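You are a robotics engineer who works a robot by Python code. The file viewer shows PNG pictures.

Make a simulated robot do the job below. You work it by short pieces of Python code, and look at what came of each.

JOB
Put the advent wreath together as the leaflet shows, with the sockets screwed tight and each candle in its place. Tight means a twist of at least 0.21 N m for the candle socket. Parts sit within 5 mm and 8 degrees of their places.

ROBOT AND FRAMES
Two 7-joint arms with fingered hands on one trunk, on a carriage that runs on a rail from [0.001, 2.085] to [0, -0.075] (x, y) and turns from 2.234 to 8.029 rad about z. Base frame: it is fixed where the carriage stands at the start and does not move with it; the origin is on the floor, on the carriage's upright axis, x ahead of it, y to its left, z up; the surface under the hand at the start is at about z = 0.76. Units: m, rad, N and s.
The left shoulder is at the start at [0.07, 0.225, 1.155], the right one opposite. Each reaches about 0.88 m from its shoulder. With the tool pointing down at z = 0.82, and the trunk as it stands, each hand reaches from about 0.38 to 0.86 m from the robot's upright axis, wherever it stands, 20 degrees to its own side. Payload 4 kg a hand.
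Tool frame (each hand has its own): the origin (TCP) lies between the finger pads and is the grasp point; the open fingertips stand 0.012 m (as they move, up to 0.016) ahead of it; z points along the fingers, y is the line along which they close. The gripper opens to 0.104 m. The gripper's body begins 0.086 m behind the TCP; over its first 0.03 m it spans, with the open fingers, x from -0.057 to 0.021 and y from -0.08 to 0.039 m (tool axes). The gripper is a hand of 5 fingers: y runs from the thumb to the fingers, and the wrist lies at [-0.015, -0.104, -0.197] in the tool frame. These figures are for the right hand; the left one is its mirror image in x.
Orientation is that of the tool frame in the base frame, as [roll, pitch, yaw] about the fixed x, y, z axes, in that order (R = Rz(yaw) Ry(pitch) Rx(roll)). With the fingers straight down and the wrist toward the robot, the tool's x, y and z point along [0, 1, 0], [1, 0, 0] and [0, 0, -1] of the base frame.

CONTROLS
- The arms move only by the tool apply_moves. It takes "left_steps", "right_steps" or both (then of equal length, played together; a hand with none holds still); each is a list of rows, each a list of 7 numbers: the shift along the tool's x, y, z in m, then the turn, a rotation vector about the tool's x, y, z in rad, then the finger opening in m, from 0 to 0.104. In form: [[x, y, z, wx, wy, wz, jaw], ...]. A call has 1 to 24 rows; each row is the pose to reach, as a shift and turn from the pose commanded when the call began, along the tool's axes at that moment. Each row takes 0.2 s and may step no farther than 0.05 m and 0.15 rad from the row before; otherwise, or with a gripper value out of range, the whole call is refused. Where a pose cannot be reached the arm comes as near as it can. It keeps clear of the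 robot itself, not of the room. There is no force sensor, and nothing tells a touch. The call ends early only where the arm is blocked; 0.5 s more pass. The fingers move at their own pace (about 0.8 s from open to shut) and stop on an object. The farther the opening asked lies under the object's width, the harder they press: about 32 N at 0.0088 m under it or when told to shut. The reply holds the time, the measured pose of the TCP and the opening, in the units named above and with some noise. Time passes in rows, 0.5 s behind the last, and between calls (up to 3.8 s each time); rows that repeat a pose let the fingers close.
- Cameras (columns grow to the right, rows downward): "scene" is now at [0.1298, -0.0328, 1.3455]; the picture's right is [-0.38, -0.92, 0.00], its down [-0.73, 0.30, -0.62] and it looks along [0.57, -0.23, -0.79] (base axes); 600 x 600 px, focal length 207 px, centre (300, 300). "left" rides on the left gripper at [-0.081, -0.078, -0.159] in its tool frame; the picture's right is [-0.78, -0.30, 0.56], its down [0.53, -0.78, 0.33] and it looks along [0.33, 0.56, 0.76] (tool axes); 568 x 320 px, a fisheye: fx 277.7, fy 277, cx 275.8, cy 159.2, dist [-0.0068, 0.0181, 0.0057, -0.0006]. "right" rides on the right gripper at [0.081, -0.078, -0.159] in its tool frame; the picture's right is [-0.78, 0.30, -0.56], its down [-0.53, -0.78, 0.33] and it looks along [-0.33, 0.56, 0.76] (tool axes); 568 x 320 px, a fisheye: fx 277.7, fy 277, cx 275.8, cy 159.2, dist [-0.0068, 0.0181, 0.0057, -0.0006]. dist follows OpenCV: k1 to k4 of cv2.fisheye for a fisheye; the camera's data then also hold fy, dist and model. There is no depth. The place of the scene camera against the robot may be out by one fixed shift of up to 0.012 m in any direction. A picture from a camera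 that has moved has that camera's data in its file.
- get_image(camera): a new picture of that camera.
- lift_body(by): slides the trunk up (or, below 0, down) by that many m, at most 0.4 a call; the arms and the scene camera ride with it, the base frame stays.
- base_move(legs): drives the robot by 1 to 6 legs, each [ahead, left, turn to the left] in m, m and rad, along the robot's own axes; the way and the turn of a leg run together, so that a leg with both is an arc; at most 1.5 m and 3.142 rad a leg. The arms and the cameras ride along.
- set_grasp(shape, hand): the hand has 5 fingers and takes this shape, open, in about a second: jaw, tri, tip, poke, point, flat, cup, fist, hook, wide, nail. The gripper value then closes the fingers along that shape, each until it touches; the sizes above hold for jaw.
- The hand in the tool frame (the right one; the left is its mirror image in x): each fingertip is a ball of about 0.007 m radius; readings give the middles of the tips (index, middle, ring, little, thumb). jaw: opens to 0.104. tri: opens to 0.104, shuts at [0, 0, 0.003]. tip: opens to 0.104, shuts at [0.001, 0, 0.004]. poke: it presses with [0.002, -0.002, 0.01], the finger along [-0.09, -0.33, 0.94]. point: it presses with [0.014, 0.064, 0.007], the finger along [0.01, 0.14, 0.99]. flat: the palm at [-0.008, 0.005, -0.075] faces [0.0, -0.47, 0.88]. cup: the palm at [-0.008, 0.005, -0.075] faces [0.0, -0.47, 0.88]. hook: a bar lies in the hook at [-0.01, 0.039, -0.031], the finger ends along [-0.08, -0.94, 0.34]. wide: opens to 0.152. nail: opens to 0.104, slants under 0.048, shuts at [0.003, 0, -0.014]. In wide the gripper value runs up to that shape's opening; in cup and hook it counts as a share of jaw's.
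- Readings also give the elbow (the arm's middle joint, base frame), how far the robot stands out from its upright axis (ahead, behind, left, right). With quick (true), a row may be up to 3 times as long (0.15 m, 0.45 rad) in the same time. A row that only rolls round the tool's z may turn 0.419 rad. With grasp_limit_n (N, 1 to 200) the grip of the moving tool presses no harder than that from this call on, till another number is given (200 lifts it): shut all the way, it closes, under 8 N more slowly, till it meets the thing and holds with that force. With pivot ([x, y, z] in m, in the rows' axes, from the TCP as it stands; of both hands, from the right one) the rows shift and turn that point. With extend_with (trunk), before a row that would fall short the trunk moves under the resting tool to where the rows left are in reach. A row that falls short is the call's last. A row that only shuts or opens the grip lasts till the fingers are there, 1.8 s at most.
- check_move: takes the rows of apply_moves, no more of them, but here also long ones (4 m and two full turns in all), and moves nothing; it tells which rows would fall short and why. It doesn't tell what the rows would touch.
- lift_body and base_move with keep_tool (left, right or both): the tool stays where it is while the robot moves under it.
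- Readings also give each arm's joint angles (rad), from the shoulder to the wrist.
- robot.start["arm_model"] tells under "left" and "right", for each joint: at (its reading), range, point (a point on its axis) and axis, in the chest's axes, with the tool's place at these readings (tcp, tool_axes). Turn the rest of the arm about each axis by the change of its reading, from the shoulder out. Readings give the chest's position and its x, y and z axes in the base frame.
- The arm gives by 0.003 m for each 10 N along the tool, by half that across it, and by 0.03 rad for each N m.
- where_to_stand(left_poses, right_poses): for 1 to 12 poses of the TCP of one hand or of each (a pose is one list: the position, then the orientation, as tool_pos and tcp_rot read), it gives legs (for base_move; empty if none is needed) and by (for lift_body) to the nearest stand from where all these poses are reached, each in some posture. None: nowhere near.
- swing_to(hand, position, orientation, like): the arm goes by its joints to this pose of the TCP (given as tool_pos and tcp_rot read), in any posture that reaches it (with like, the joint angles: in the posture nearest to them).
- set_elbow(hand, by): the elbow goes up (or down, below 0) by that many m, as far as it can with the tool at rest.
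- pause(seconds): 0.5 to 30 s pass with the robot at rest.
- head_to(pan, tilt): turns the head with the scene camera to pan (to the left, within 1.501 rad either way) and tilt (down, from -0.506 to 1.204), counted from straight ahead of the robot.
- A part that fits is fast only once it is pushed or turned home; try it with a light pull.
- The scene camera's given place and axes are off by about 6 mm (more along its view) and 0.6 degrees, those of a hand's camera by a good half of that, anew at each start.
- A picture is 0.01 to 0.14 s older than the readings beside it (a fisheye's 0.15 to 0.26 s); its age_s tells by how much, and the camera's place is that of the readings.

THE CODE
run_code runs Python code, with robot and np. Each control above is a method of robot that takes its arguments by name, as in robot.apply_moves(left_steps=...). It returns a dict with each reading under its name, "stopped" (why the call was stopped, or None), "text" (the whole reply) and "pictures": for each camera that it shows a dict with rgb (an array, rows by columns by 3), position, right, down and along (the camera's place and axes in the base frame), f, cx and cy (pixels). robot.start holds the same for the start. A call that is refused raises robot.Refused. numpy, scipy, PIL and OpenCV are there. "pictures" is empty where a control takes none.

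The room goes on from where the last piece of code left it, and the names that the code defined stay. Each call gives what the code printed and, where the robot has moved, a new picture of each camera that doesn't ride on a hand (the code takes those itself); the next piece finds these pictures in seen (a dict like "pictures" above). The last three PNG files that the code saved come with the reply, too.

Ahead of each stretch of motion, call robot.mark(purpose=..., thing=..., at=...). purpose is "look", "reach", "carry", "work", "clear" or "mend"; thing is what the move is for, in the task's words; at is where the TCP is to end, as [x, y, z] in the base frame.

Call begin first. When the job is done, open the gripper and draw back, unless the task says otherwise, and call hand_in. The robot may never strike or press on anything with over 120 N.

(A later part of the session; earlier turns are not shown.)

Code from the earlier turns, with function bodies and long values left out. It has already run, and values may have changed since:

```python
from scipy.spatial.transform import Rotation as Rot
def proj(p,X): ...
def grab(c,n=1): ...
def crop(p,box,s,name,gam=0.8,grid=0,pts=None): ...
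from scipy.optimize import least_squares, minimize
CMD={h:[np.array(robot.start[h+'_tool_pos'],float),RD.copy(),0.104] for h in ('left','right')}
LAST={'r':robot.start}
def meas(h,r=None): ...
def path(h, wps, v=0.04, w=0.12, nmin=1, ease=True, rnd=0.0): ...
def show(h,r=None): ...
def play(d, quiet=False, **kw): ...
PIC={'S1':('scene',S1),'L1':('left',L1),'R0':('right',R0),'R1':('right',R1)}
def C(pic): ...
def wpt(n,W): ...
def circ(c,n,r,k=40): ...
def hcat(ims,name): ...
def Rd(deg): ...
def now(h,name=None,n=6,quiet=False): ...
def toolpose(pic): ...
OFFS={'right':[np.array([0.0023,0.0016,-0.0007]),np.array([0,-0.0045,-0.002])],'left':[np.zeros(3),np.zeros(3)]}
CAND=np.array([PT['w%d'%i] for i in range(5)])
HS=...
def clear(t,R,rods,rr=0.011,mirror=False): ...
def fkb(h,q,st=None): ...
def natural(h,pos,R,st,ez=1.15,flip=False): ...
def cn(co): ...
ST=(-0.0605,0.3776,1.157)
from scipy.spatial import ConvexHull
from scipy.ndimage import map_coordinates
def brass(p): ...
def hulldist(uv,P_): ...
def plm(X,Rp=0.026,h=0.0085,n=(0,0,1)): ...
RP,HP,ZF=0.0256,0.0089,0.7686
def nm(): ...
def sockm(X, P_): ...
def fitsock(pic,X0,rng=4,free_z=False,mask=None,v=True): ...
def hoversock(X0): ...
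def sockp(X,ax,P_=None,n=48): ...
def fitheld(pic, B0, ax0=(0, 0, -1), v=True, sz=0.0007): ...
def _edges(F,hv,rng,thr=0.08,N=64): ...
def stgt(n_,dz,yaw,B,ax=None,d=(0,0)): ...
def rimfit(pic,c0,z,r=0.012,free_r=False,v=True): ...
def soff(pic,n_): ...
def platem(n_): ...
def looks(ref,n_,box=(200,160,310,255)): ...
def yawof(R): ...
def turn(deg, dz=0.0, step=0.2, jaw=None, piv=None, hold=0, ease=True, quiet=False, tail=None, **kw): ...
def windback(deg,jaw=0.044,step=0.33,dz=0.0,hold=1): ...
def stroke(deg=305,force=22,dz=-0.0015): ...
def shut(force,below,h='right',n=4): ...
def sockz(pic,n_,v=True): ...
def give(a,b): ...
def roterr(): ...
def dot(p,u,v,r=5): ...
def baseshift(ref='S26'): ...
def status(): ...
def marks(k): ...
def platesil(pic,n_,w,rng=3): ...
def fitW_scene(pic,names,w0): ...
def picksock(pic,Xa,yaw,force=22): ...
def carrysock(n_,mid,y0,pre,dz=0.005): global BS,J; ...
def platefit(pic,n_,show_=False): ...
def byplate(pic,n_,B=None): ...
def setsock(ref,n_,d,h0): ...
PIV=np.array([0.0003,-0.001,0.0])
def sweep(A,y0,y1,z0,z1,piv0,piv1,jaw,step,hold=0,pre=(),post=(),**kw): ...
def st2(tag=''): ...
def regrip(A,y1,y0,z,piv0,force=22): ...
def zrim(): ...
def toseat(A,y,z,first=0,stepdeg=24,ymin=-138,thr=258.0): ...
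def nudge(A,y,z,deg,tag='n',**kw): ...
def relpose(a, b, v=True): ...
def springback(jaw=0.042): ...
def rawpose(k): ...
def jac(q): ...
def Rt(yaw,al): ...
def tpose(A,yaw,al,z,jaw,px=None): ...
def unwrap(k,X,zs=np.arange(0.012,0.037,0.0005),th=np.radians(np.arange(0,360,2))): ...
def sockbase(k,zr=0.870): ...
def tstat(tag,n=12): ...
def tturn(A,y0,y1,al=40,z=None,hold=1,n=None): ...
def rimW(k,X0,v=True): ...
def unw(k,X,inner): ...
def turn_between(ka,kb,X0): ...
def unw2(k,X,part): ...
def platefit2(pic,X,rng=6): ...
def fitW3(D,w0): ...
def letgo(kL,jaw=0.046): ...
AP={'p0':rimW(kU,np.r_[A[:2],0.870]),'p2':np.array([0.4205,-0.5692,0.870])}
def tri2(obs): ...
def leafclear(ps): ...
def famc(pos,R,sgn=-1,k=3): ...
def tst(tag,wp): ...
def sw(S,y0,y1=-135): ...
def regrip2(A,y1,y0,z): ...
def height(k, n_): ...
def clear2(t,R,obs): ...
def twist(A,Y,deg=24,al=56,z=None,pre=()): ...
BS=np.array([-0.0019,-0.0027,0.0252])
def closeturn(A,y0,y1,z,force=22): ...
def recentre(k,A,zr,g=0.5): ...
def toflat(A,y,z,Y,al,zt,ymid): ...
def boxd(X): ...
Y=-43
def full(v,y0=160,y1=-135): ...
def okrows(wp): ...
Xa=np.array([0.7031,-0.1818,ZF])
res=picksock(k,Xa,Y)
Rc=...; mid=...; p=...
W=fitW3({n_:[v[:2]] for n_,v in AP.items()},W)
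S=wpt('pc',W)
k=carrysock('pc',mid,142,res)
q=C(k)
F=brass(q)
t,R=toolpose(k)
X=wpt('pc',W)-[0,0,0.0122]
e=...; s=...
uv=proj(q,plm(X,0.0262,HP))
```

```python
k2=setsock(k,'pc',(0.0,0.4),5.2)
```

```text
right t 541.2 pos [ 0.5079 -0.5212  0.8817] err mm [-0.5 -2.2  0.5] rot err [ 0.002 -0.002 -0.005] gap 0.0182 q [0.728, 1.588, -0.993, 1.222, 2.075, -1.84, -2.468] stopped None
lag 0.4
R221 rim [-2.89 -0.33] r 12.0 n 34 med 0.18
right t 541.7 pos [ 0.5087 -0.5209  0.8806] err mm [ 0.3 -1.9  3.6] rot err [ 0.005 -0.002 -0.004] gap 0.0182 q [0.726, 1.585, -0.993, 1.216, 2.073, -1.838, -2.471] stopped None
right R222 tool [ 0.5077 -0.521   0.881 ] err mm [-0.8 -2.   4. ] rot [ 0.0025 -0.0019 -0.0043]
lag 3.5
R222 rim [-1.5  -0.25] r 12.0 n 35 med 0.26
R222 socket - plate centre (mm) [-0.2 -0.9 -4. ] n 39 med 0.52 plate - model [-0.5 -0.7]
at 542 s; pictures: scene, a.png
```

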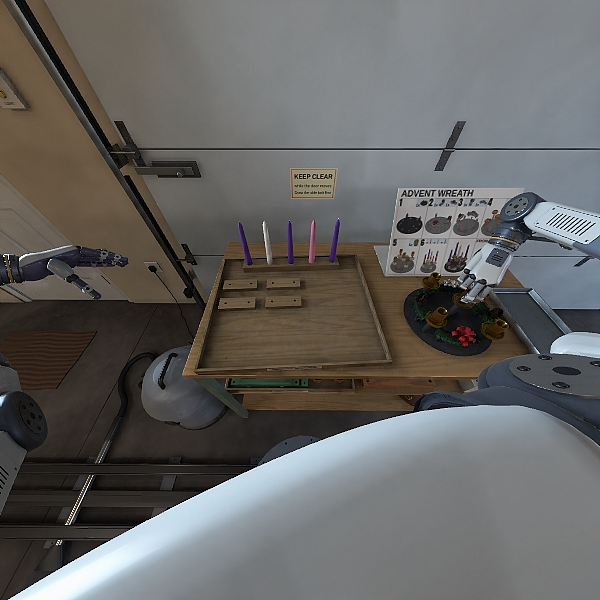

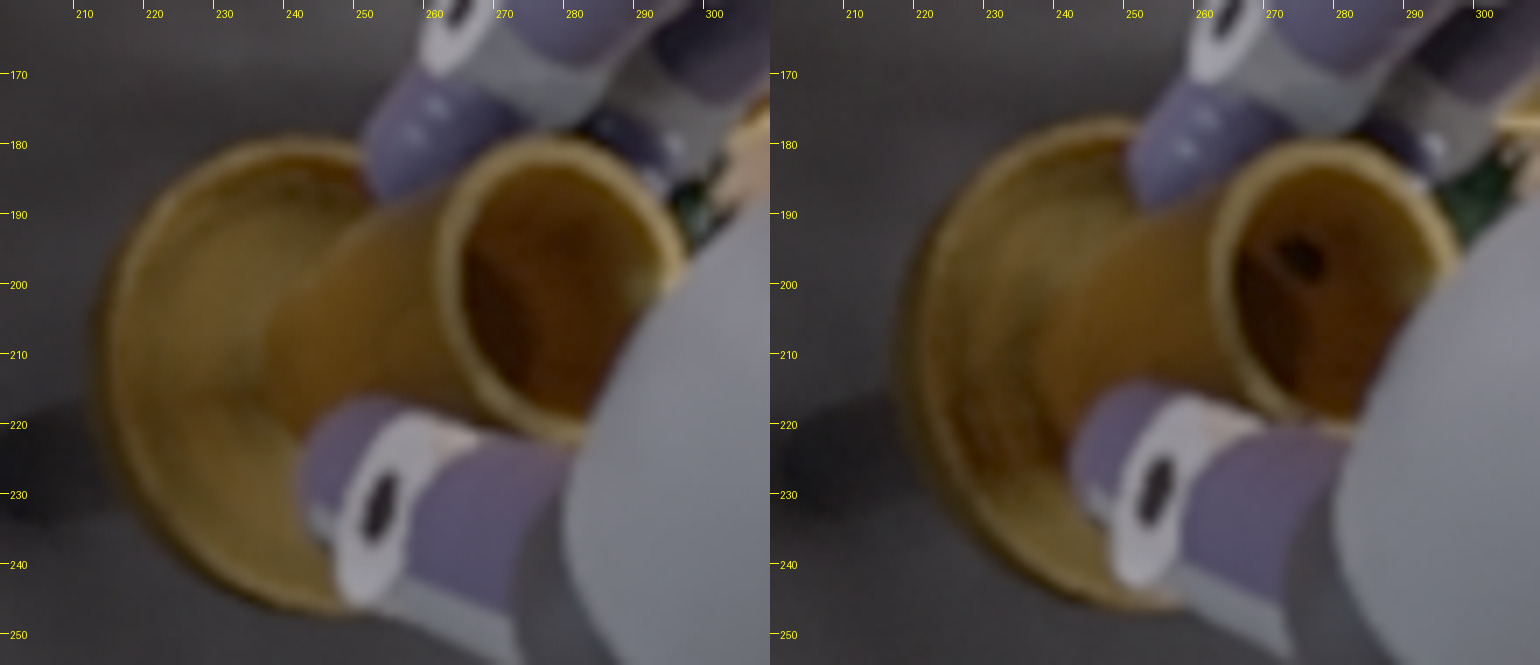

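```python
PIC['SW4']=('scene',grab('scene',12))
A=np.array([0.5090,-0.5193,0.879]); B0=np.array([-0.0013,-0.0004,0]); B1=np.array([-0.0013,-0.0010,0]); Y0,Y1=142,-146
o=okrows([(np.r_[A[:2],0.878],Rd(yy)) for yy in (90,40,-10,-60,-110,Y1,-80,0,70,Y0)]); print(o)
if not o:
    robot.mark(purpose='work',thing='candle socket',at=[0.509,-0.519,0.876])
    sweep(A,Y0,Y1,0.8778,0.8786,B0,B1,0.0,0.23); k,m=st2('s1'); rimfit(k,BS,zrim()); ka=k; print(LAST['r']['right_joint angles'])
    if not LAST['r']['stopped']:
        sweep(A,Y1,Y0,0.8795,0.8795,B1,PIV,0.042,0.34,pre=[(np.r_[CMD['right'][0][:2],0.8795],CMD['right'][1],0.042)],hold=1)
        k=nm(); now('right',k,n=6); height(k,'pc'); A2=recentre(k,A,0.8942); print(LAST['r']['right_joint angles'],LAST['r']['stopped'])
        hcat([crop(PIC[x][1],(200,160,310,255),7,None,gam=0.6,grid=10) for x in (ka,k)],'a.png'); baseshift('SW4'); K0=k
```

```text
[]
s1 R223 t 548.1 yaw -146 z 0.8798 err tool [ 2.9 -0.1 -1.2] rot [ 1.6  8.  -3.4] thumb u 254.3 idx u 261.6 tips x [9.6, -8.7, 2.1] gap 0.0164 None
R223 rim [-2.76 -1.07] r 12.0 n 29 med 0.2
[1.066, 1.569, -1.295, 1.588, 1.431, -1.972, 2.932]
right R224 tool [ 0.5096 -0.5194  0.8795] err mm [ 1.2 -0.9 -0. ] rot [ 0.0047 -0.0035  0.0013]
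R224 rim height 0.8937 axis [ 0.5082 -0.5189]
off centre mm [-1.5  0.1] in tool [1.2 0.3]
[1.358, 1.58, -1.611, 1.216, 2.063, -1.845, -2.471] None
base shift px {'p1': [0.17, -0.09, 0.85], 'p2': [0.19, 0.08, 0.83], 'bow': [0.21, 0.05, 0.84], 'coneR': [0.38, -0.08, 0.75], 'coneL': [0.02, -0.06, 0.65], 'edgeL': [0.08, -0.01, 0.92]} fixed [array([-0.07, -0.02,  0.97]), array([0.08, 0.03, 0.95])]
at 554 s; pictures: scene, a.png
```

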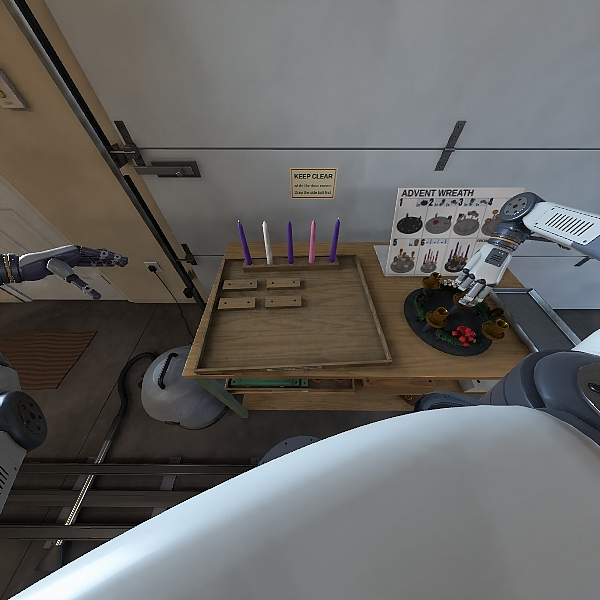

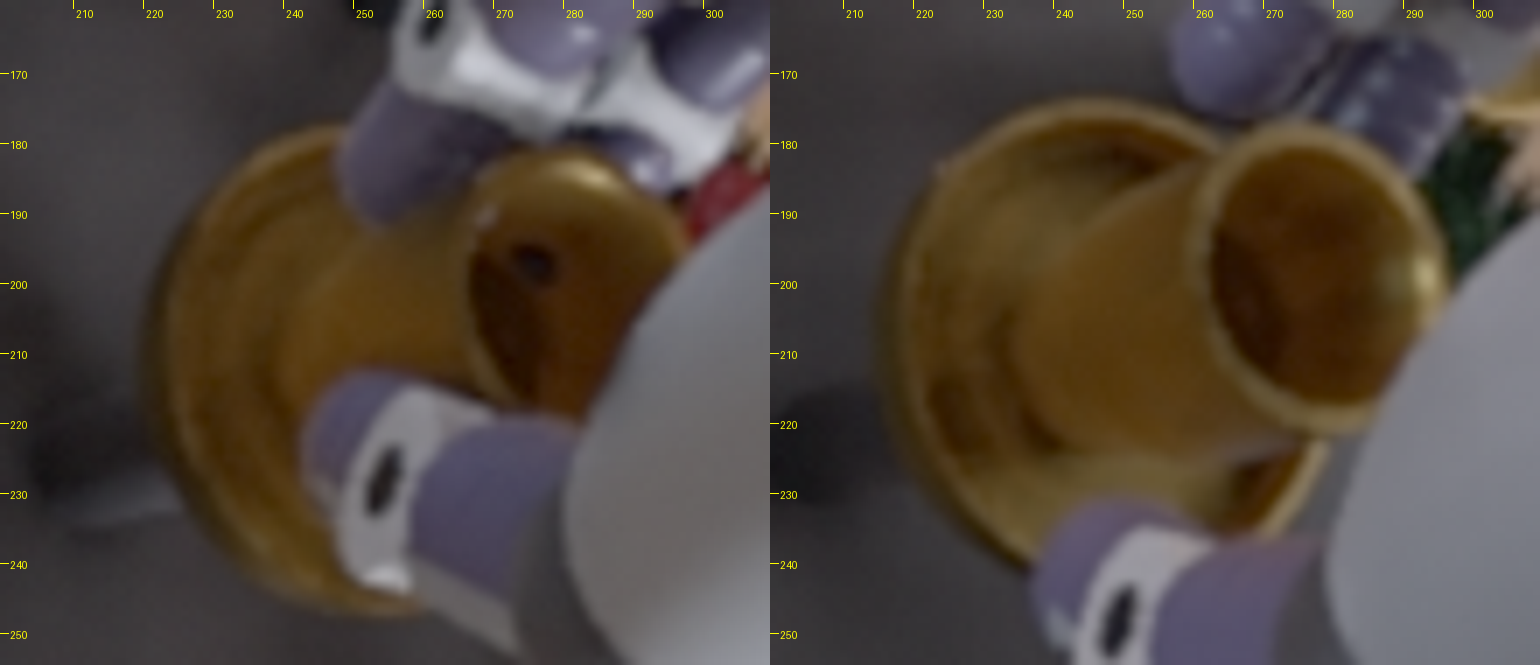

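```python
A=A2; z=0.8795; Y1=-110
for i in range(3):
    z,k,m=closeturn(A,Y0,Y1,z)
    if LAST['r']['stopped'] or m[4]>258: break
    k=regrip2(A,Y1,Y0,z); height(k,'pc'); A=recentre(k,A,0.8942-0.00105*(i+1))
    if LAST['r']['stopped']: break
hcat([crop(PIC[x][1],(200,160,310,255),7,None,gam=0.6,grid=10) for x in (K0,k)],'a.png'); baseshift('SW4'); print(z,A)
```

```text
turn R225 t 560.1 yaw -110 z 0.8781 err tool [ 0.9 -0.3  0.3] rot [-1.6  3.   3.9] thumb u 253.6 idx u 263.6 tips x [8.8, -9.2, 1.0] gap 0.0181 None
R226 rim height 0.8922 axis [ 0.5091 -0.5198]
off centre mm [ 0.4 -0.1] in tool [ 0.1 -1.4]
turn R227 t 571.2 yaw -110 z 0.878 err tool [ 1.1 -0.9 -0.6] rot [-2.6  7.  -0.1] thumb u 254.5 idx u 263.2 tips x [8.9, -9.6, 0.0] gap 0.0172 None
R228 rim height 0.8924 axis [ 0.5074 -0.5194]
off centre mm [0.  0.4] in tool [-0.  -0.8]
turn R229 t 582.9 yaw -110 z 0.8757 err tool [ 1.  -0.4  0.6] rot [ 2.6 -3.   0.9] thumb u 253.1 idx u 263.6 tips x [8.4, -8.6, 0.1] gap 0.0197 None
R230 rim height 0.8903 axis [ 0.5084 -0.5221]
off centre mm [-0.4  0.1] in tool [ 0.5 -0.7]
base shift px {'p1': [0.48, -0.2, 0.69], 'p2': [0.44, 0.03, 0.76], 'bow': [0.46, 0.02, 0.78], 'coneR': [0.64, -0.06, 0.75], 'coneL': [0.09, -0.28, 0.52], 'edgeL': [0.12, 0.03, 0.89]} fixed [array([-0.09, -0.07,  0.95]), array([0.16, 0.01, 0.95])]
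0.87635 [ 0.5082 -0.5192  0.879 ]
at 588 s; pictures: scene, a.png
```

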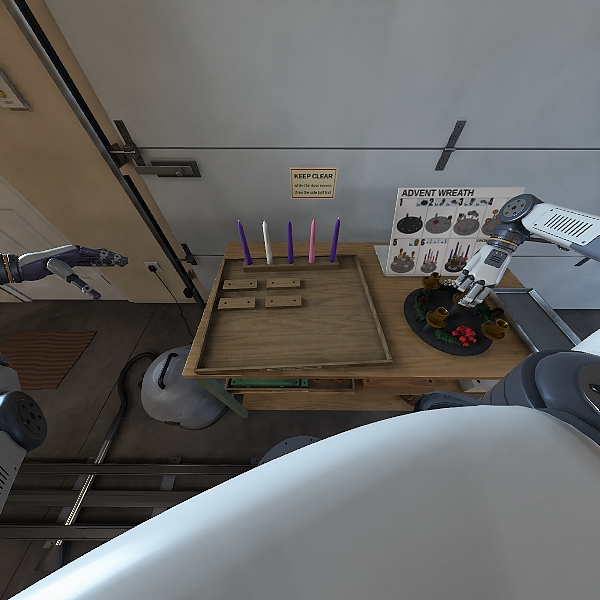

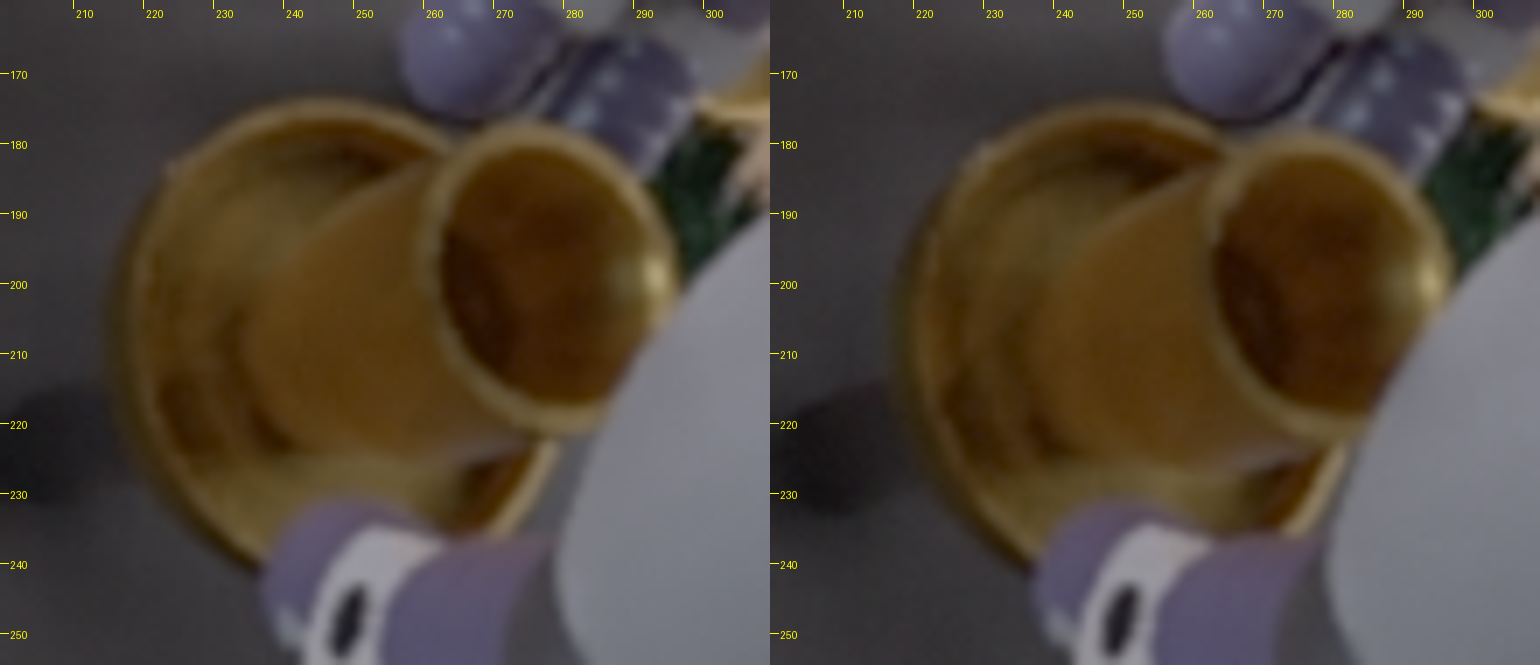

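```python
z,k,m=closeturn(A,Y0,46,z); y=46
while y-24>=-100 and m[4]<260.3 and roterr()[2]>-11 and not LAST['r']['stopped']:
    y,k,m=nudge(A,y,z,24); z-=0.0001
print(y,z,LAST['r']['right_joint angles']); baseshift('SW4')
obs=[(AP[n_],0.0144) for n_ in ('p0','p1','p2','p3')]+[(np.array([0.467,-0.622,0.85]),0.018)]
for Y in (10,0,-10,-20,-30,-40): t,R,_=tpose(A,Y,56,0.880,0); print(Y,clear2(t,R,obs))
```

```text
turn R231 t 591.8 yaw 46 z 0.8747 err tool [0.7 0.5 1.2] rot [-0.6  5.   2.6] thumb u 259.2 idx u 262.5 tips x [9.8, -8.9, -4.6] gap 0.0177 None
n R232 t 592.7 yaw 22 z 0.8773 err tool [ 2.6 -0.4 -1.3] rot [ -5.6   8.  -10.2] thumb u 261.0 idx u 261.2 tips x [11.4, -8.9, -5.4] gap 0.0172 None
22 0.87585 [1.075, 2.093, -1.604, 1.834, 2.138, -0.475, -0.641]
base shift px {'p1': [0.57, -0.04, 0.68], 'p2': [0.56, -0.06, 0.76], 'bow': [0.49, -0.07, 0.78], 'coneR': [0.8, -0.09, 0.79], 'coneL': [0.15, -0.3, 0.4], 'edgeL': [0.21, 0.14, 0.85]} fixed [array([-0.03, -0.14,  0.9 ]), array([ 0.21, -0.08,  0.92])]
10 [(50, 16), (74, 18), (36, 19), (6, 9), (42, 5)]
0 [(53, 16), (69, 18), (36, 19), (13, 9), (40, 10)]
-10 [(56, 16), (63, 18), (31, 11), (25, 8), (35, 9)]
-20 [(61, 16), (58, 18), (28, 11), (25, 13), (27, 9)]
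-30 [(66, 16), (54, 18), (23, 5), (26, 13), (26, 15)]
-40 [(72, 16), (51, 18), (22, 5), (30, 13), (26, 15)]
at 593 s; pictures: scene
```

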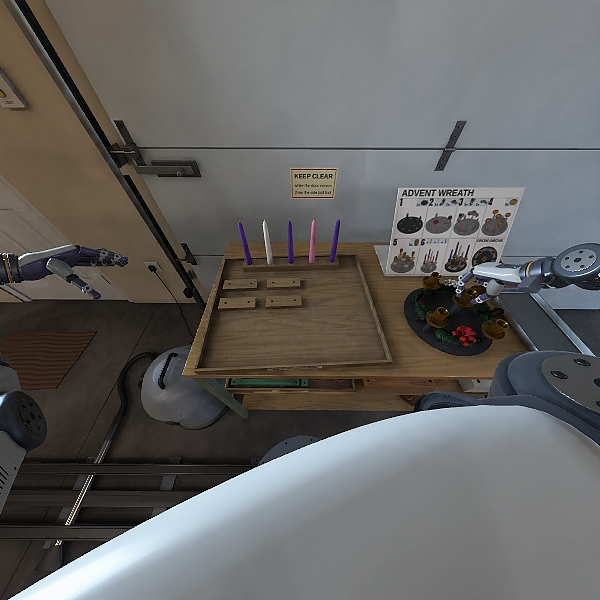

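```python
ZT=0.880
o=okrows([tpose(A,y+(-2-y)*f,56*f,z+(ZT-z)*f,0)[:2] for f in (0.25,0.5,0.75,1)]+[tpose(A,yy,56,ZT,0)[:2] for yy in (-18,-36)]); print(o)
if not o: rel=toflat(A,y,z,-2,56,ZT,y)
```

```text
[]
Traceback (most recent call last):
  File "code246", line 3, in <module>
    if not o: rel=toflat(A,y,z,-2,56,ZT,y)
                  ~~~~~~^^^^^^^^^^^^^^^^^^
  File "code230", line 3, in toflat
    fr=np.cumsum(np.r_[0.5,np.ones(n-1),0.6]); fr/=fr[-1]
                           ~~~~~~~^^^^^
ValueError: negative dimensions are not allowed
at 593 s; pictures: scene
```

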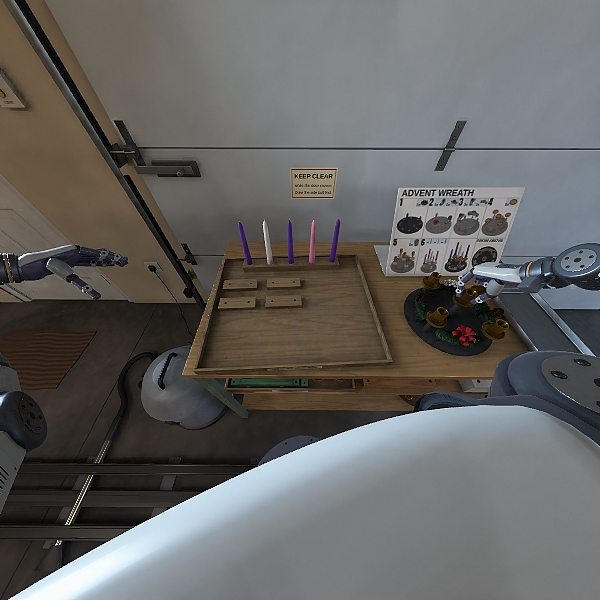

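```python
p,Rc,_=CMD['right']; wp=[tpose(A,y+(-2-y)*f,56*f,z+(ZT-z)*f,0.042) for f in (0.25,0.5,0.75,1)]
ps=[(a,b,0.042) for a,b,_ in path('right',wp,v=0.04,w=0.145)]
o=okrows([x[:2] for x in ps]+[tpose(A,yy,56,ZT,0)[:2] for yy in (-18,-36)]); print(o)
if not o:
    play({'right':[(p,Rc,0.042)]+ps+[ps[-1]]},quiet=True); k=tstat('flat'); Xr=rimW(k,np.r_[A[:2],0.891]); t,R=toolpose(k); rel=((Xr-t)-(np.r_[A[:2],0.891]-ps[-1][0])); print('rel',(rel*1000).round(1))
    crop(PIC[k][1],(130,60,400,300),4,'a.png',gam=0.6,grid=20,pts=proj(C(k),circ(Xr,[0,0,1],0.012,24))); print(LAST['r']['right_joint angles'],LAST['r']['chest position'],LAST['r']['right_elbow'])
```

```text
[]
flat R233 t 596.3 e [ 0.4 -2.1 -0.6] rv(base) [-1.1 -2.7  0.6] idx [ 9.5 28.1  3.9] mid [-8.  28.2  3. ] th [  0.9 -29.4   2.6] gap 0.0434 None
R233 rim [ 0.5089 -0.5197  0.891 ] 58 0.41
rel [0.3 1.7 0.6]
[1.946, 2.121, -2.201, 1.33, 2.672, -1.037, -0.527] [0.0002, -0.0612, 1.1575] [0.1202, -0.5774, 1.086]
at 596 s; pictures: scene, a.png
```

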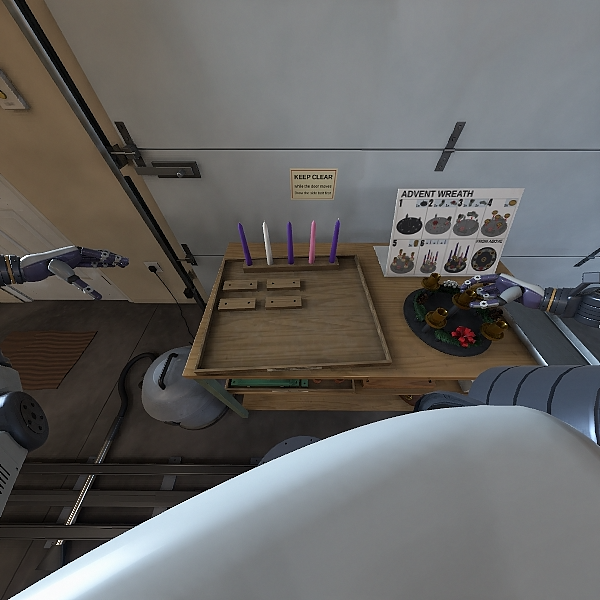

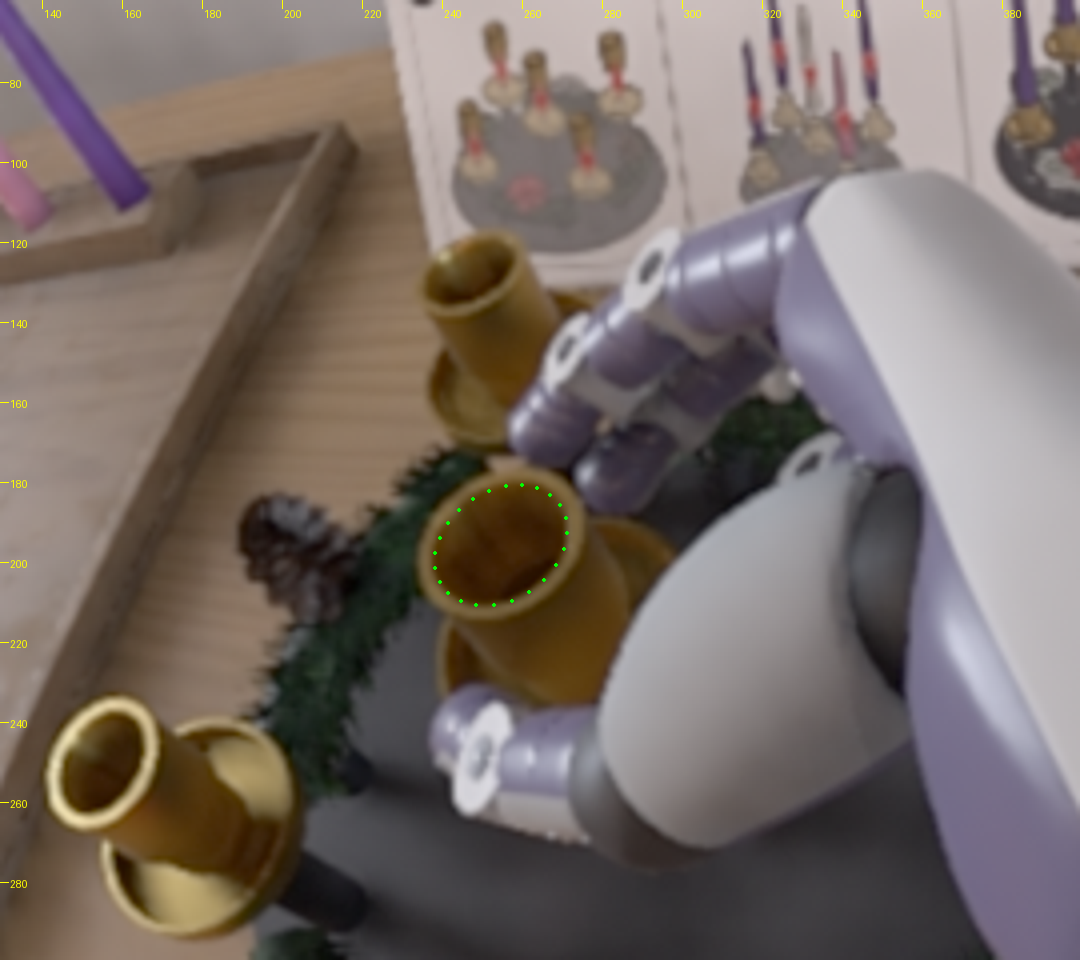

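```python
A=A+[0.0003,0.0010,0]
o=okrows([tpose(A,yy,56,ZT,0)[:2] for yy in (-10,-18,-26,-34)]); print(o)
if not o:
    kL=twist(A,-2,32,al=56); print(LAST['r']['chest position'],LAST['r']['right_joint angles'],LAST['r']['right_elbow'])
    if not LAST['r']['stopped']: kU=letgo(kL); AP['pc']=rimW(kU,np.r_[A[:2],0.891]); print(LAST['r']['right_joint angles'])
```

```text
[]
shut R234 t 597.7 e [ 0.1 -0.4 -1.6] rv(base) [-0.9 -2.4  2. ] idx [ 8.2 16.8  3.3] mid [-8.6 16.9  3.2] th [  0.1 -19.8   2. ] gap 0.0245 None
turned R235 t 599.2 e [ 2.6  4.  -0.3] rv(base) [-0.6  2.2 14.9] idx [ 6.4 15.7  4.4] mid [-3.2 18.9  3.6] th [ -4.1 -17.6   1.4] gap 0.018 None
thumb px -2.3 idx px 1.9
base shift px {'p1': [0.9, -0.56, 0.75], 'p2': [1.28, -0.27, 0.71], 'bow': [1.16, -0.36, 0.76], 'coneR': None, 'coneL': [0.86, -0.31, 0.48], 'edgeL': [0.8, -0.77, 0.8]} fixed [array([ 0.05, -0.73,  0.81]), array([ 0.77, -0.16,  0.83])]
[0.0019, -0.0601, 1.154] [1.812, 2.381, -2.131, 1.81, 2.412, -0.351, -0.066] [0.0306, -0.557, 1.0892]
open R236 t 600.7 e [0.3 0.1 0.2] rv(base) [ 1.3 -0.5 -1.6] idx [ 9.3 29.6  4.4] mid [-7.9 30.4  3.6] th [ -0.5 -30.8   3.3] gap 0.0465 None
R235 -> R236 n 202 tool shift mm [-2.36  1.19 -4.15] rot mrad [-19.7   3.6   8.1] sd [0.1 0.1 0.1 0.2 0.2 0.2]
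spring-back base [  0.6  -5.6 -20.8] shift [-1.7 -4.6  0.4] -> N m 0.69
R236 rim [ 0.51  -0.518  0.891] 55 0.36
[1.812, 2.388, -2.131, 1.81, 2.412, -0.34, -0.066]
at 601 s; pictures: scene, a.png
```

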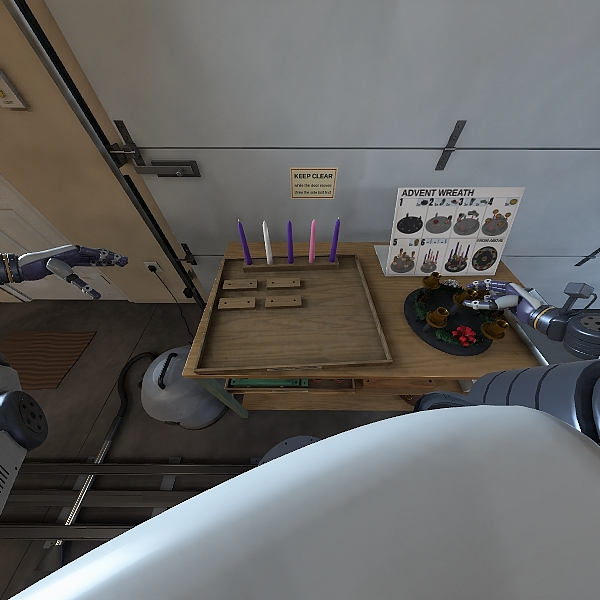

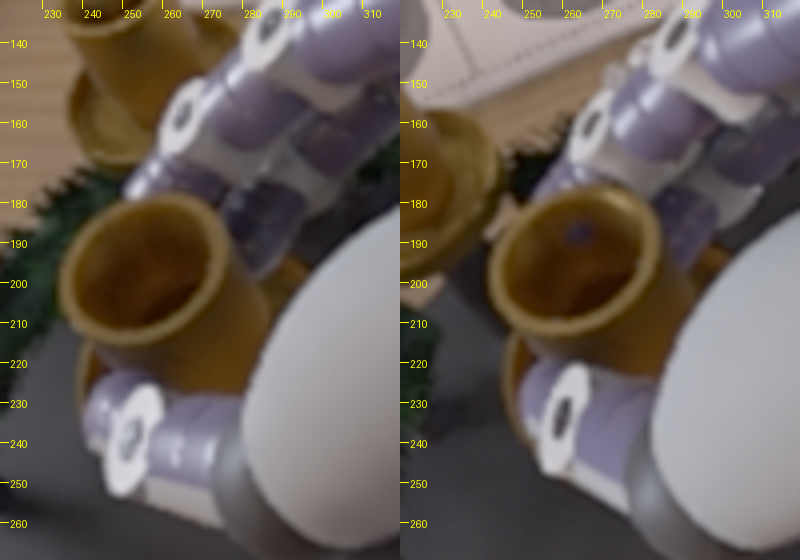

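```python
def purple(q):
    I=np.asarray(q['rgb'],float)+3; return (I[...,2]-I[...,1])/(I[...,2]+I[...,1])
def widths(k_,c,zs,F=None):
    q=C(k_); F=purple(q) if F is None else F; out=[]
    for z_ in zs:
        P_=np.r_[c[:2],z_]; d=P_-q['position']; n_=np.cross(d,[0,0,1.]); n_/=np.linalg.norm(n_); s=np.arange(-0.02,0.02001,0.0002); uv=proj(q,P_+s[:,None]*n_)
        v=map_coordinates(F,[uv[:,1],uv[:,0]],order=1); bg=np.median(np.r_[v[:12],v[-12:]]); m=v>(bg+np.percentile(v[80:120],60))/2
        i=np.where(m)[0]; out.append((round(z_,3),round((s[i[-1]]-s[i[0]])*500,1),round((s[i[-1]]+s[i[0]])*500,1)) if len(i) else (round(z_,3),0,0))
    return out
zs=[0.80,0.82,0.85,0.88,0.91,0.93,0.94,0.95,0.955,0.96,0.965,0.97]
for k_ in ('R163','R160'): print(k_,[tuple(map(float,x)) for x in widths(k_,CAND[4],zs)])
print('R216',[tuple(map(float,x)) for x in widths('R216',CAND[4],zs[:5])])
X=np.r_[AP['p3'][:2],0]; pts=np.r_[circ(X+[0,0,0.870],[0,0,1],0.012,24)]
ims=[crop(PIC['R220'][1],(115,270,185,320),10,None,gam=0.55,pts=proj(C('R220'),np.r_[pts,circ(X+[0,0,0.846],[0,0,1],0.0105,24)]))]
X=rimW('R148',np.array([0.4216,-0.5682,0.87]),False)
ims.append(crop(PIC['R148'][1],(235,170,295,220),10,None,gam=0.5,pts=proj(C('R148'),circ(X-[0,0,0.024],[0,0,1],0.0105,24))))
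hcat(ims,'a.png')
```

```text
R163 [(0.8, 9.9, 1.1), (0.82, 9.9, 0.5), (0.85, 8.6, 1.2), (0.88, 7.8, 1.2), (0.91, 7.1, 1.3), (0.93, 6.6, 1.4), (0.94, 6.1, 1.5), (0.95, 5.9, 1.5), (0.955, 5.5, 1.5), (0.96, 3.8, 1.6), (0.965, 2.9, 1.5), (0.97, 2.9, 0.9)]
R160 [(0.8, 9.6, 0.6), (0.82, 9.7, -0.5), (0.85, 8.3, 0.1), (0.88, 7.7, 0.3), (0.91, 6.8, 0.2), (0.93, 6.3, 0.3), (0.94, 6.0, 0.4), (0.95, 5.4, 0.4), (0.955, 4.4, 0.4), (0.96, 3.2, 0.4), (0.965, 3.9, 0.3), (0.97, 13.8, 6.2)]
R216 [(0.8, 10.6, -3.8), (0.82, 10.4, -3.6), (0.85, 9.6, -3.6), (0.88, 8.8, -3.2), (0.91, 7.9, -3.3)]
at 601 s; pictures: a.png
```

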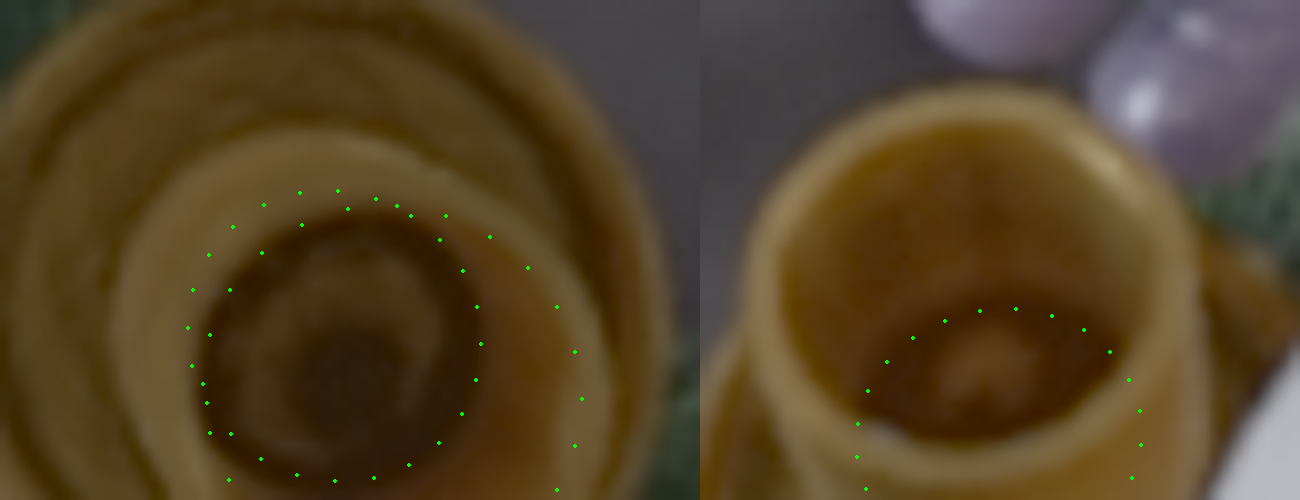

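```python
W=fitW3({n_:[v[:2]] for n_,v in AP.items()},W)
p,Rc,_=CMD['right']; robot.mark(purpose='clear',thing='candle socket',at=list(map(float,p+[0,0,0.15])))
c0=LAST['r']['chest position']; r=robot.lift_body(by=0.15); LAST['r']=r; print(r['stopped'],c0,r['chest position'],r['right_tool_pos'],r['left_tool_pos'],r['right_joint angles'],r['right_elbow'])
dz=r['chest position'][2]-c0[2]
for h in ('right','left'): CMD[h][0]=CMD[h][0]+[0,0,0.15]
ST=(ST[0],ST[1],1.305); show('right')
T=np.r_[CAND[4][:2],0.995]
for Y in (0,15):
    for mid in ([([0.60,-0.36,1.04],Rt(-15,25))],[([0.55,-0.40,1.04],Rt(-10,30))],[([0.56,-0.44,1.04],Rt(-20,15))]):
        print(Y,okrows(mid+[(T+[-0.01,-0.01,0.015],Rd(Y)),(T-[0,0,0.065],Rd(Y)),(T+[-0.08,-0.05,0.02],Rd(Y)),([0.58,-0.52,1.06],Rd(-20)),([0.559,-0.607,1.05],Rd(-25)),([0.559,-0.607,1.0],Rd(-25))]))
```

```text
W [ 0.5095 -0.5184  2.8693] res [-0.3 -0.   0.4  0.8 -0.  -0.1  0.5 -0.2 -0.5 -0.5]
None [0.0006, -0.06, 1.1538] [0.0011, -0.0605, 1.3028] [0.5086, -0.5225, 1.0283] [0.5021, 0.4389, 1.108] [1.815, 2.389, -2.129, 1.808, 2.4, -0.346, -0.054] [0.0263, -0.5555, 1.2346]
right t 603.1 pos [ 0.5086 -0.5225  1.0283] err mm [ 1.  -1.1 -1.7] rot err [ 0.002 -0.001 -0.002] gap 0.0466 q [1.815, 2.389, -2.129, 1.808, 2.4, -0.346, -0.054] stopped None
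0 []
0 []
0 []
15 []
15 []
15 []
at 603 s; pictures: scene
```

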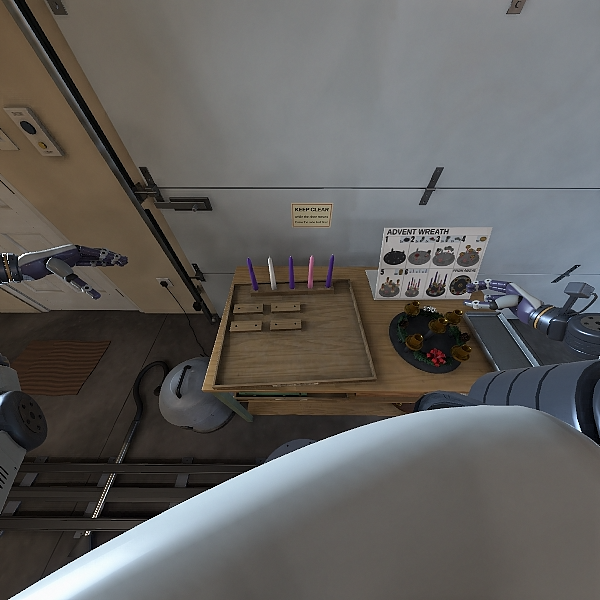

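```python
k=nm(); now('right',k,n=8); crop(PIC[k][1],(0,0,568,320),2,'b.png',gam=0.7); PIC['SW5']=('scene',grab('scene',16))
Y=5; JC=0.036; OFFS['right'][0]=np.zeros(3); OFFS['right'][1]=np.zeros(3)
T=np.r_[CAND[4][:2]+[0.001,0.0005],0.997]
wp=[(np.array([0.60,-0.36,1.04]),Rt(-12,24),JC),(T+[-0.012,-0.014,0.014],Rd(Y),JC),(T,Rd(Y),JC)]
ps=path('right',wp,v=0.04,w=0.145,rnd=0.7); o=okrows([x[:2] for x in ps]); print(o,len(ps),leafclear(ps),np.min([[c[0] for c in clear(t,R,CAND[3:],0.004)] for t,R,_ in ps],0))
if not o:
    robot.mark(purpose='reach',thing='purple candle',at=[float(T[0]),float(T[1]),0.93])
    play({'right':ps+[ps[-1]]}); k=nm(); now('right',k,n=8); print(LAST['r']['right_elbow'])
    crop(PIC[k][1],(150,130,330,290),6,'a.png',gam=0.65,grid=10,pts=proj(C(k),np.r_[circ(np.r_[CAND[4][:2],0.792],[0,0,1],0.0105,16),circ(np.r_[CAND[4][:2],0.953],[0,0,1],0.0064,16),[CAND[4]]]))
```

```text
right R237 tool [ 0.5085 -0.5219  1.0288] err mm [ 0.9 -0.6 -1.2] rot [ 0.0014 -0.     -0.0014]
[] 14 143 [68 25]
right t 606.1 pos [ 0.6811 -0.2583  1.023 ] err mm [-73.4 -94.7  26. ] rot err [ 0.186 -0.011 -0.122] gap 0.0371 q [-0.785, 2.569, -0.218, 1.815, 2.84, 0.223, 0.147] stopped None
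right R238 tool [ 0.6811 -0.2585  1.0224] err mm [-73.4 -94.9  25.4] rot [ 0.1861 -0.0105 -0.1216]
[0.4167, -0.3393, 1.4915]
at 606 s; pictures: scene, b.png, a.png
```

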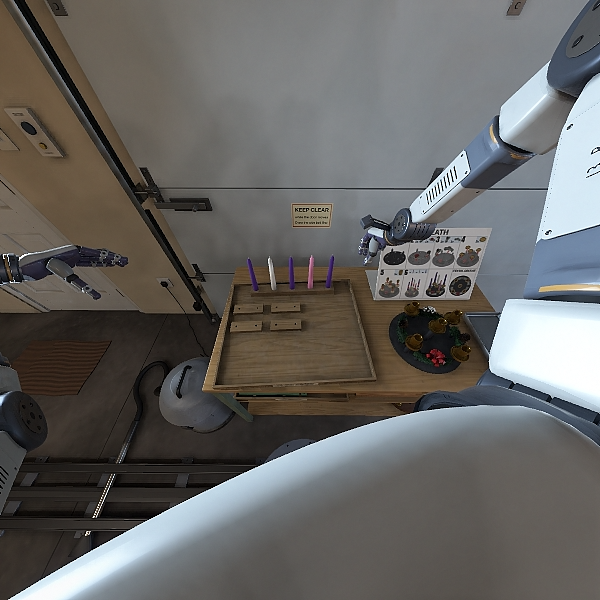

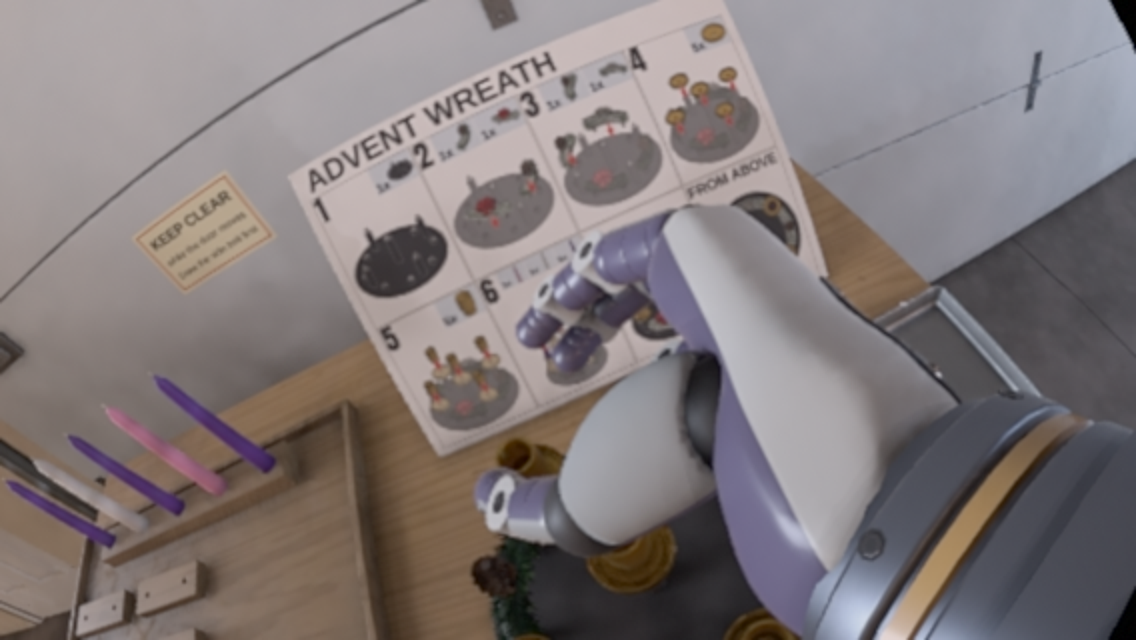

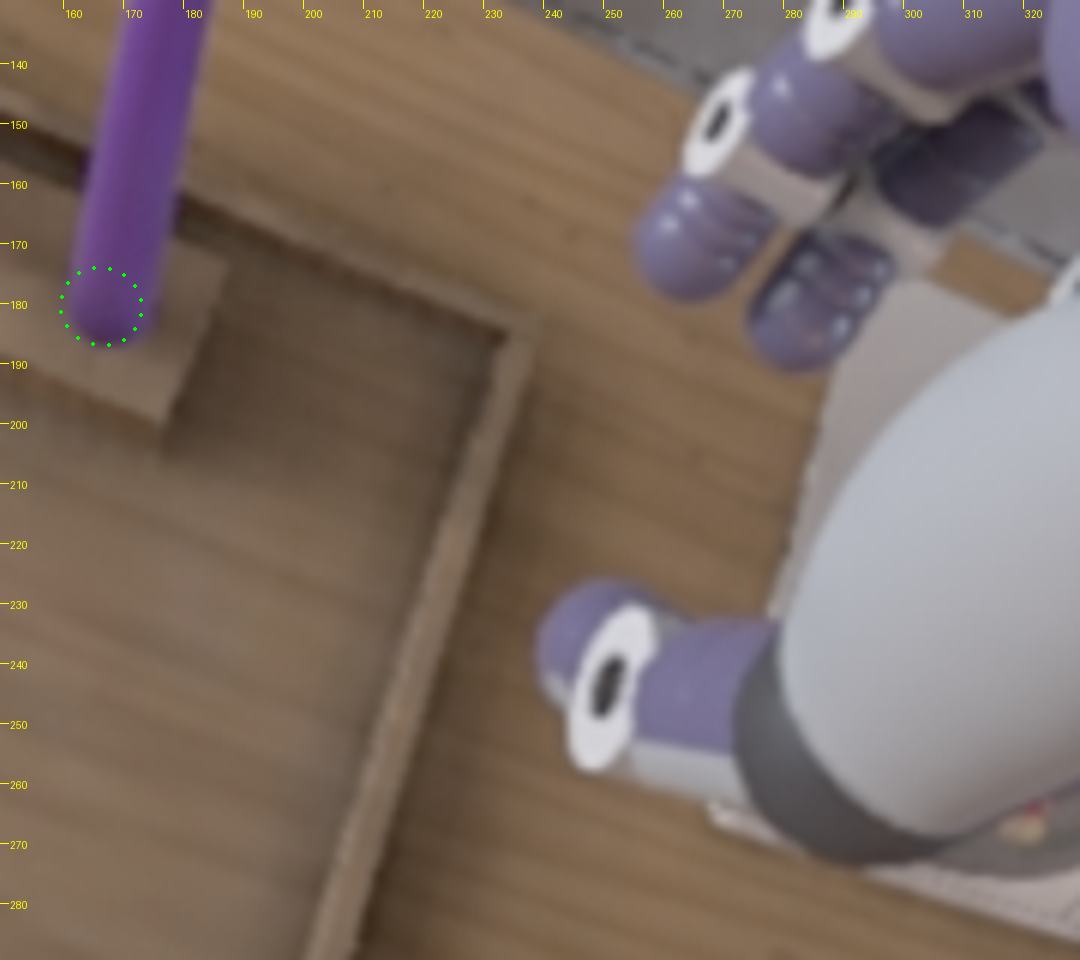

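```python
t_=LAST['r']['text']; print([l for l in t_.split('\n') if not l.startswith('left')][:40])
qn=np.array(LAST['r']['right_joint angles']); pm,Rm=meas('right'); print(pm,[np.round(x[0],3).tolist() for x in ps[6:11]])
for pos,Yq in (([0.70,-0.20,1.06],5),([0.66,-0.24,1.08],5)):
    for ez in (1.30,1.22):
        q1=natural('right',np.array(pos),Rd(Yq),ST,ez); tr=np.array([fkb('right',qn+(q1-qn)*f)[0] for f in np.linspace(0,1,11)]); print(pos,q1.round(2),'\n',tr.round(2).tolist())
```

```text
['time_s: 606.1', 'right_tool_pos: [0.6811, -0.2583, 1.023]', 'right_tcp_rot: [3.126, -0.186, 1.537]', 'right_finger_gap: 0.0371', 'right_shape: tri', 'right_fingertips: [[0.0088, 0.0246, 0.0041], [-0.0092, 0.0252, 0.0043], [-0.0249, -0.0065, -0.0547], [-0.037, -0.0081, -0.0621], [-0.0004, -0.0261, 0.0031]]', 'right_joint angles: [-0.785, 2.569, -0.218, 1.815, 2.84, 0.223, 0.147]', 'right_elbow: [0.4167, -0.3393, 1.4915]', 'right hand out of reach, approached as far as the arm can: row 10 (row 10: joint 2, 5 at its end (1 is at the shoulder); short by 0.013 m and 0.035 rad)', "right joints allow a turn about the tool's z of: [0.0, -1.222]", 'trunk travel left (down, up): [-0.799, 0.141]', 'robot x, y, heading: [0.0007, -0.0578, 0.374]', 'stands out: [0.989, 0.228, 2.245, 0.515]', 'chest position: [0.0009, -0.06, 1.3039]', 'chest axes: [[0.9296, 0.3686, 0.0001], [-0.3686, 0.9296, 0.0002], [0.0, -0.0003, 1.0]]', 'head pan, tilt: [-0.391, 0.906]']
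[ 0.6811 -0.2583  1.023 ] [[0.621, -0.333, 1.036], [0.644, -0.304, 1.031], [0.666, -0.276, 1.027], [0.688, -0.247, 1.022], [0.71, -0.219, 1.018]]
[0.7, -0.2, 1.06] [ 1.56  1.17 -1.7   1.76  0.98 -1.06  1.06] 
 [[0.68, -0.26, 1.02], [0.68, -0.33, 1.07], [0.66, -0.39, 1.09], [0.63, -0.42, 1.08], [0.61, -0.43, 1.05], [0.59, -0.41, 1.02], [0.59, -0.37, 0.99], [0.6, -0.33, 0.98], [0.62, -0.28, 0.98], [0.66, -0.24, 1.01], [0.7, -0.2, 1.06]]
[0.7, -0.2, 1.06] [ 0.93  1.09 -0.88  1.76  0.83 -1.29  0.87] 
 [[0.68, -0.26, 1.02], [0.67, -0.3, 1.05], [0.65, -0.33, 1.07], [0.63, -0.35, 1.06], [0.62, -0.36, 1.05], [0.61, -0.36, 1.03], [0.61, -0.35, 1.01], [0.62, -0.32, 1.0], [0.64, -0.29, 1.0], [0.67, -0.25, 1.02], [0.7, -0.2, 1.06]]
[0.66, -0.24, 1.08] [ 1.58  1.35 -1.66  1.92  1.   -1.1   1.02] 
 [[0.68, -0.26, 1.02], [0.67, -0.32, 1.07], [0.65, -0.37, 1.09], [0.62, -0.4, 1.09], [0.59, -0.41, 1.07], [0.58, -0.4, 1.05], [0.57, -0.37, 1.03], [0.57, -0.34, 1.01], [0.59, -0.3, 1.02], [0.62, -0.27, 1.04], [0.66, -0.24, 1.08]]
[0.66, -0.24, 1.08] [ 0.72  1.24 -0.65  1.92  0.89 -1.32  0.86] 
 [[0.68, -0.26, 1.02], [0.66, -0.28, 1.05], [0.64, -0.3, 1.06], [0.62, -0.32, 1.06], [0.6, -0.33, 1.06], [0.59, -0.33, 1.05], [0.58, -0.32, 1.04], [0.59, -0.31, 1.03], [0.61, -0.29, 1.04], [0.63, -0.27, 1.05], [0.66, -0.24, 1.08]]
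at 606 s; pictures: none, as the robot has not moved
```

```python
pos=np.array([0.725,-0.182,1.055]); q1=natural('right',pos,Rd(5),ST,1.23); tr=[fkb('right',qn+(q1-qn)*f)[:2]+(0,) for f in np.linspace(0,1,31)]
cl=np.min([[c[0] for c in clear(t,R,CAND[2:],0.006)] for t,R,_ in tr],0); zmin=min((t+HS[:,:3]@R.T)[:,2].min() for t,R,_ in tr); print(q1.round(2),cl,leafclear(tr),round(zmin,3),round(min(x[0][2] for x in tr),3))
if cl.min()>40 and leafclear(tr)>60:
    robot.mark(purpose='reach',thing='purple candle',at=[float(T[0]),float(T[1]),0.93])
    r=robot.swing_to(hand='right',position=pos.tolist(),orientation=Rot.from_matrix(Rd(5)).as_euler('xyz').tolist(),like=q1.tolist()); LAST['r']=r
    CMD['right']=[pos.copy(),Rd(5),JC]; show('right'); print(r['right_elbow'],r['chest position'])
```

```text
[ 1.08  1.04 -1.06  1.64  0.85 -1.23  0.88] [169 102  48] 121 0.973 0.985
right t 610.3 pos [ 0.7248 -0.1824  1.0547] err mm [-0.2 -0.4 -0.3] rot err [-0.001  0.002  0.002] gap 0.0371 q [1.047, 1.03, -1.007, 1.644, 0.84, -1.251, 0.86] stopped None
[0.4101, -0.4449, 1.2202] [-0.0003, -0.0612, 1.3055]
at 610 s; pictures: scene
```

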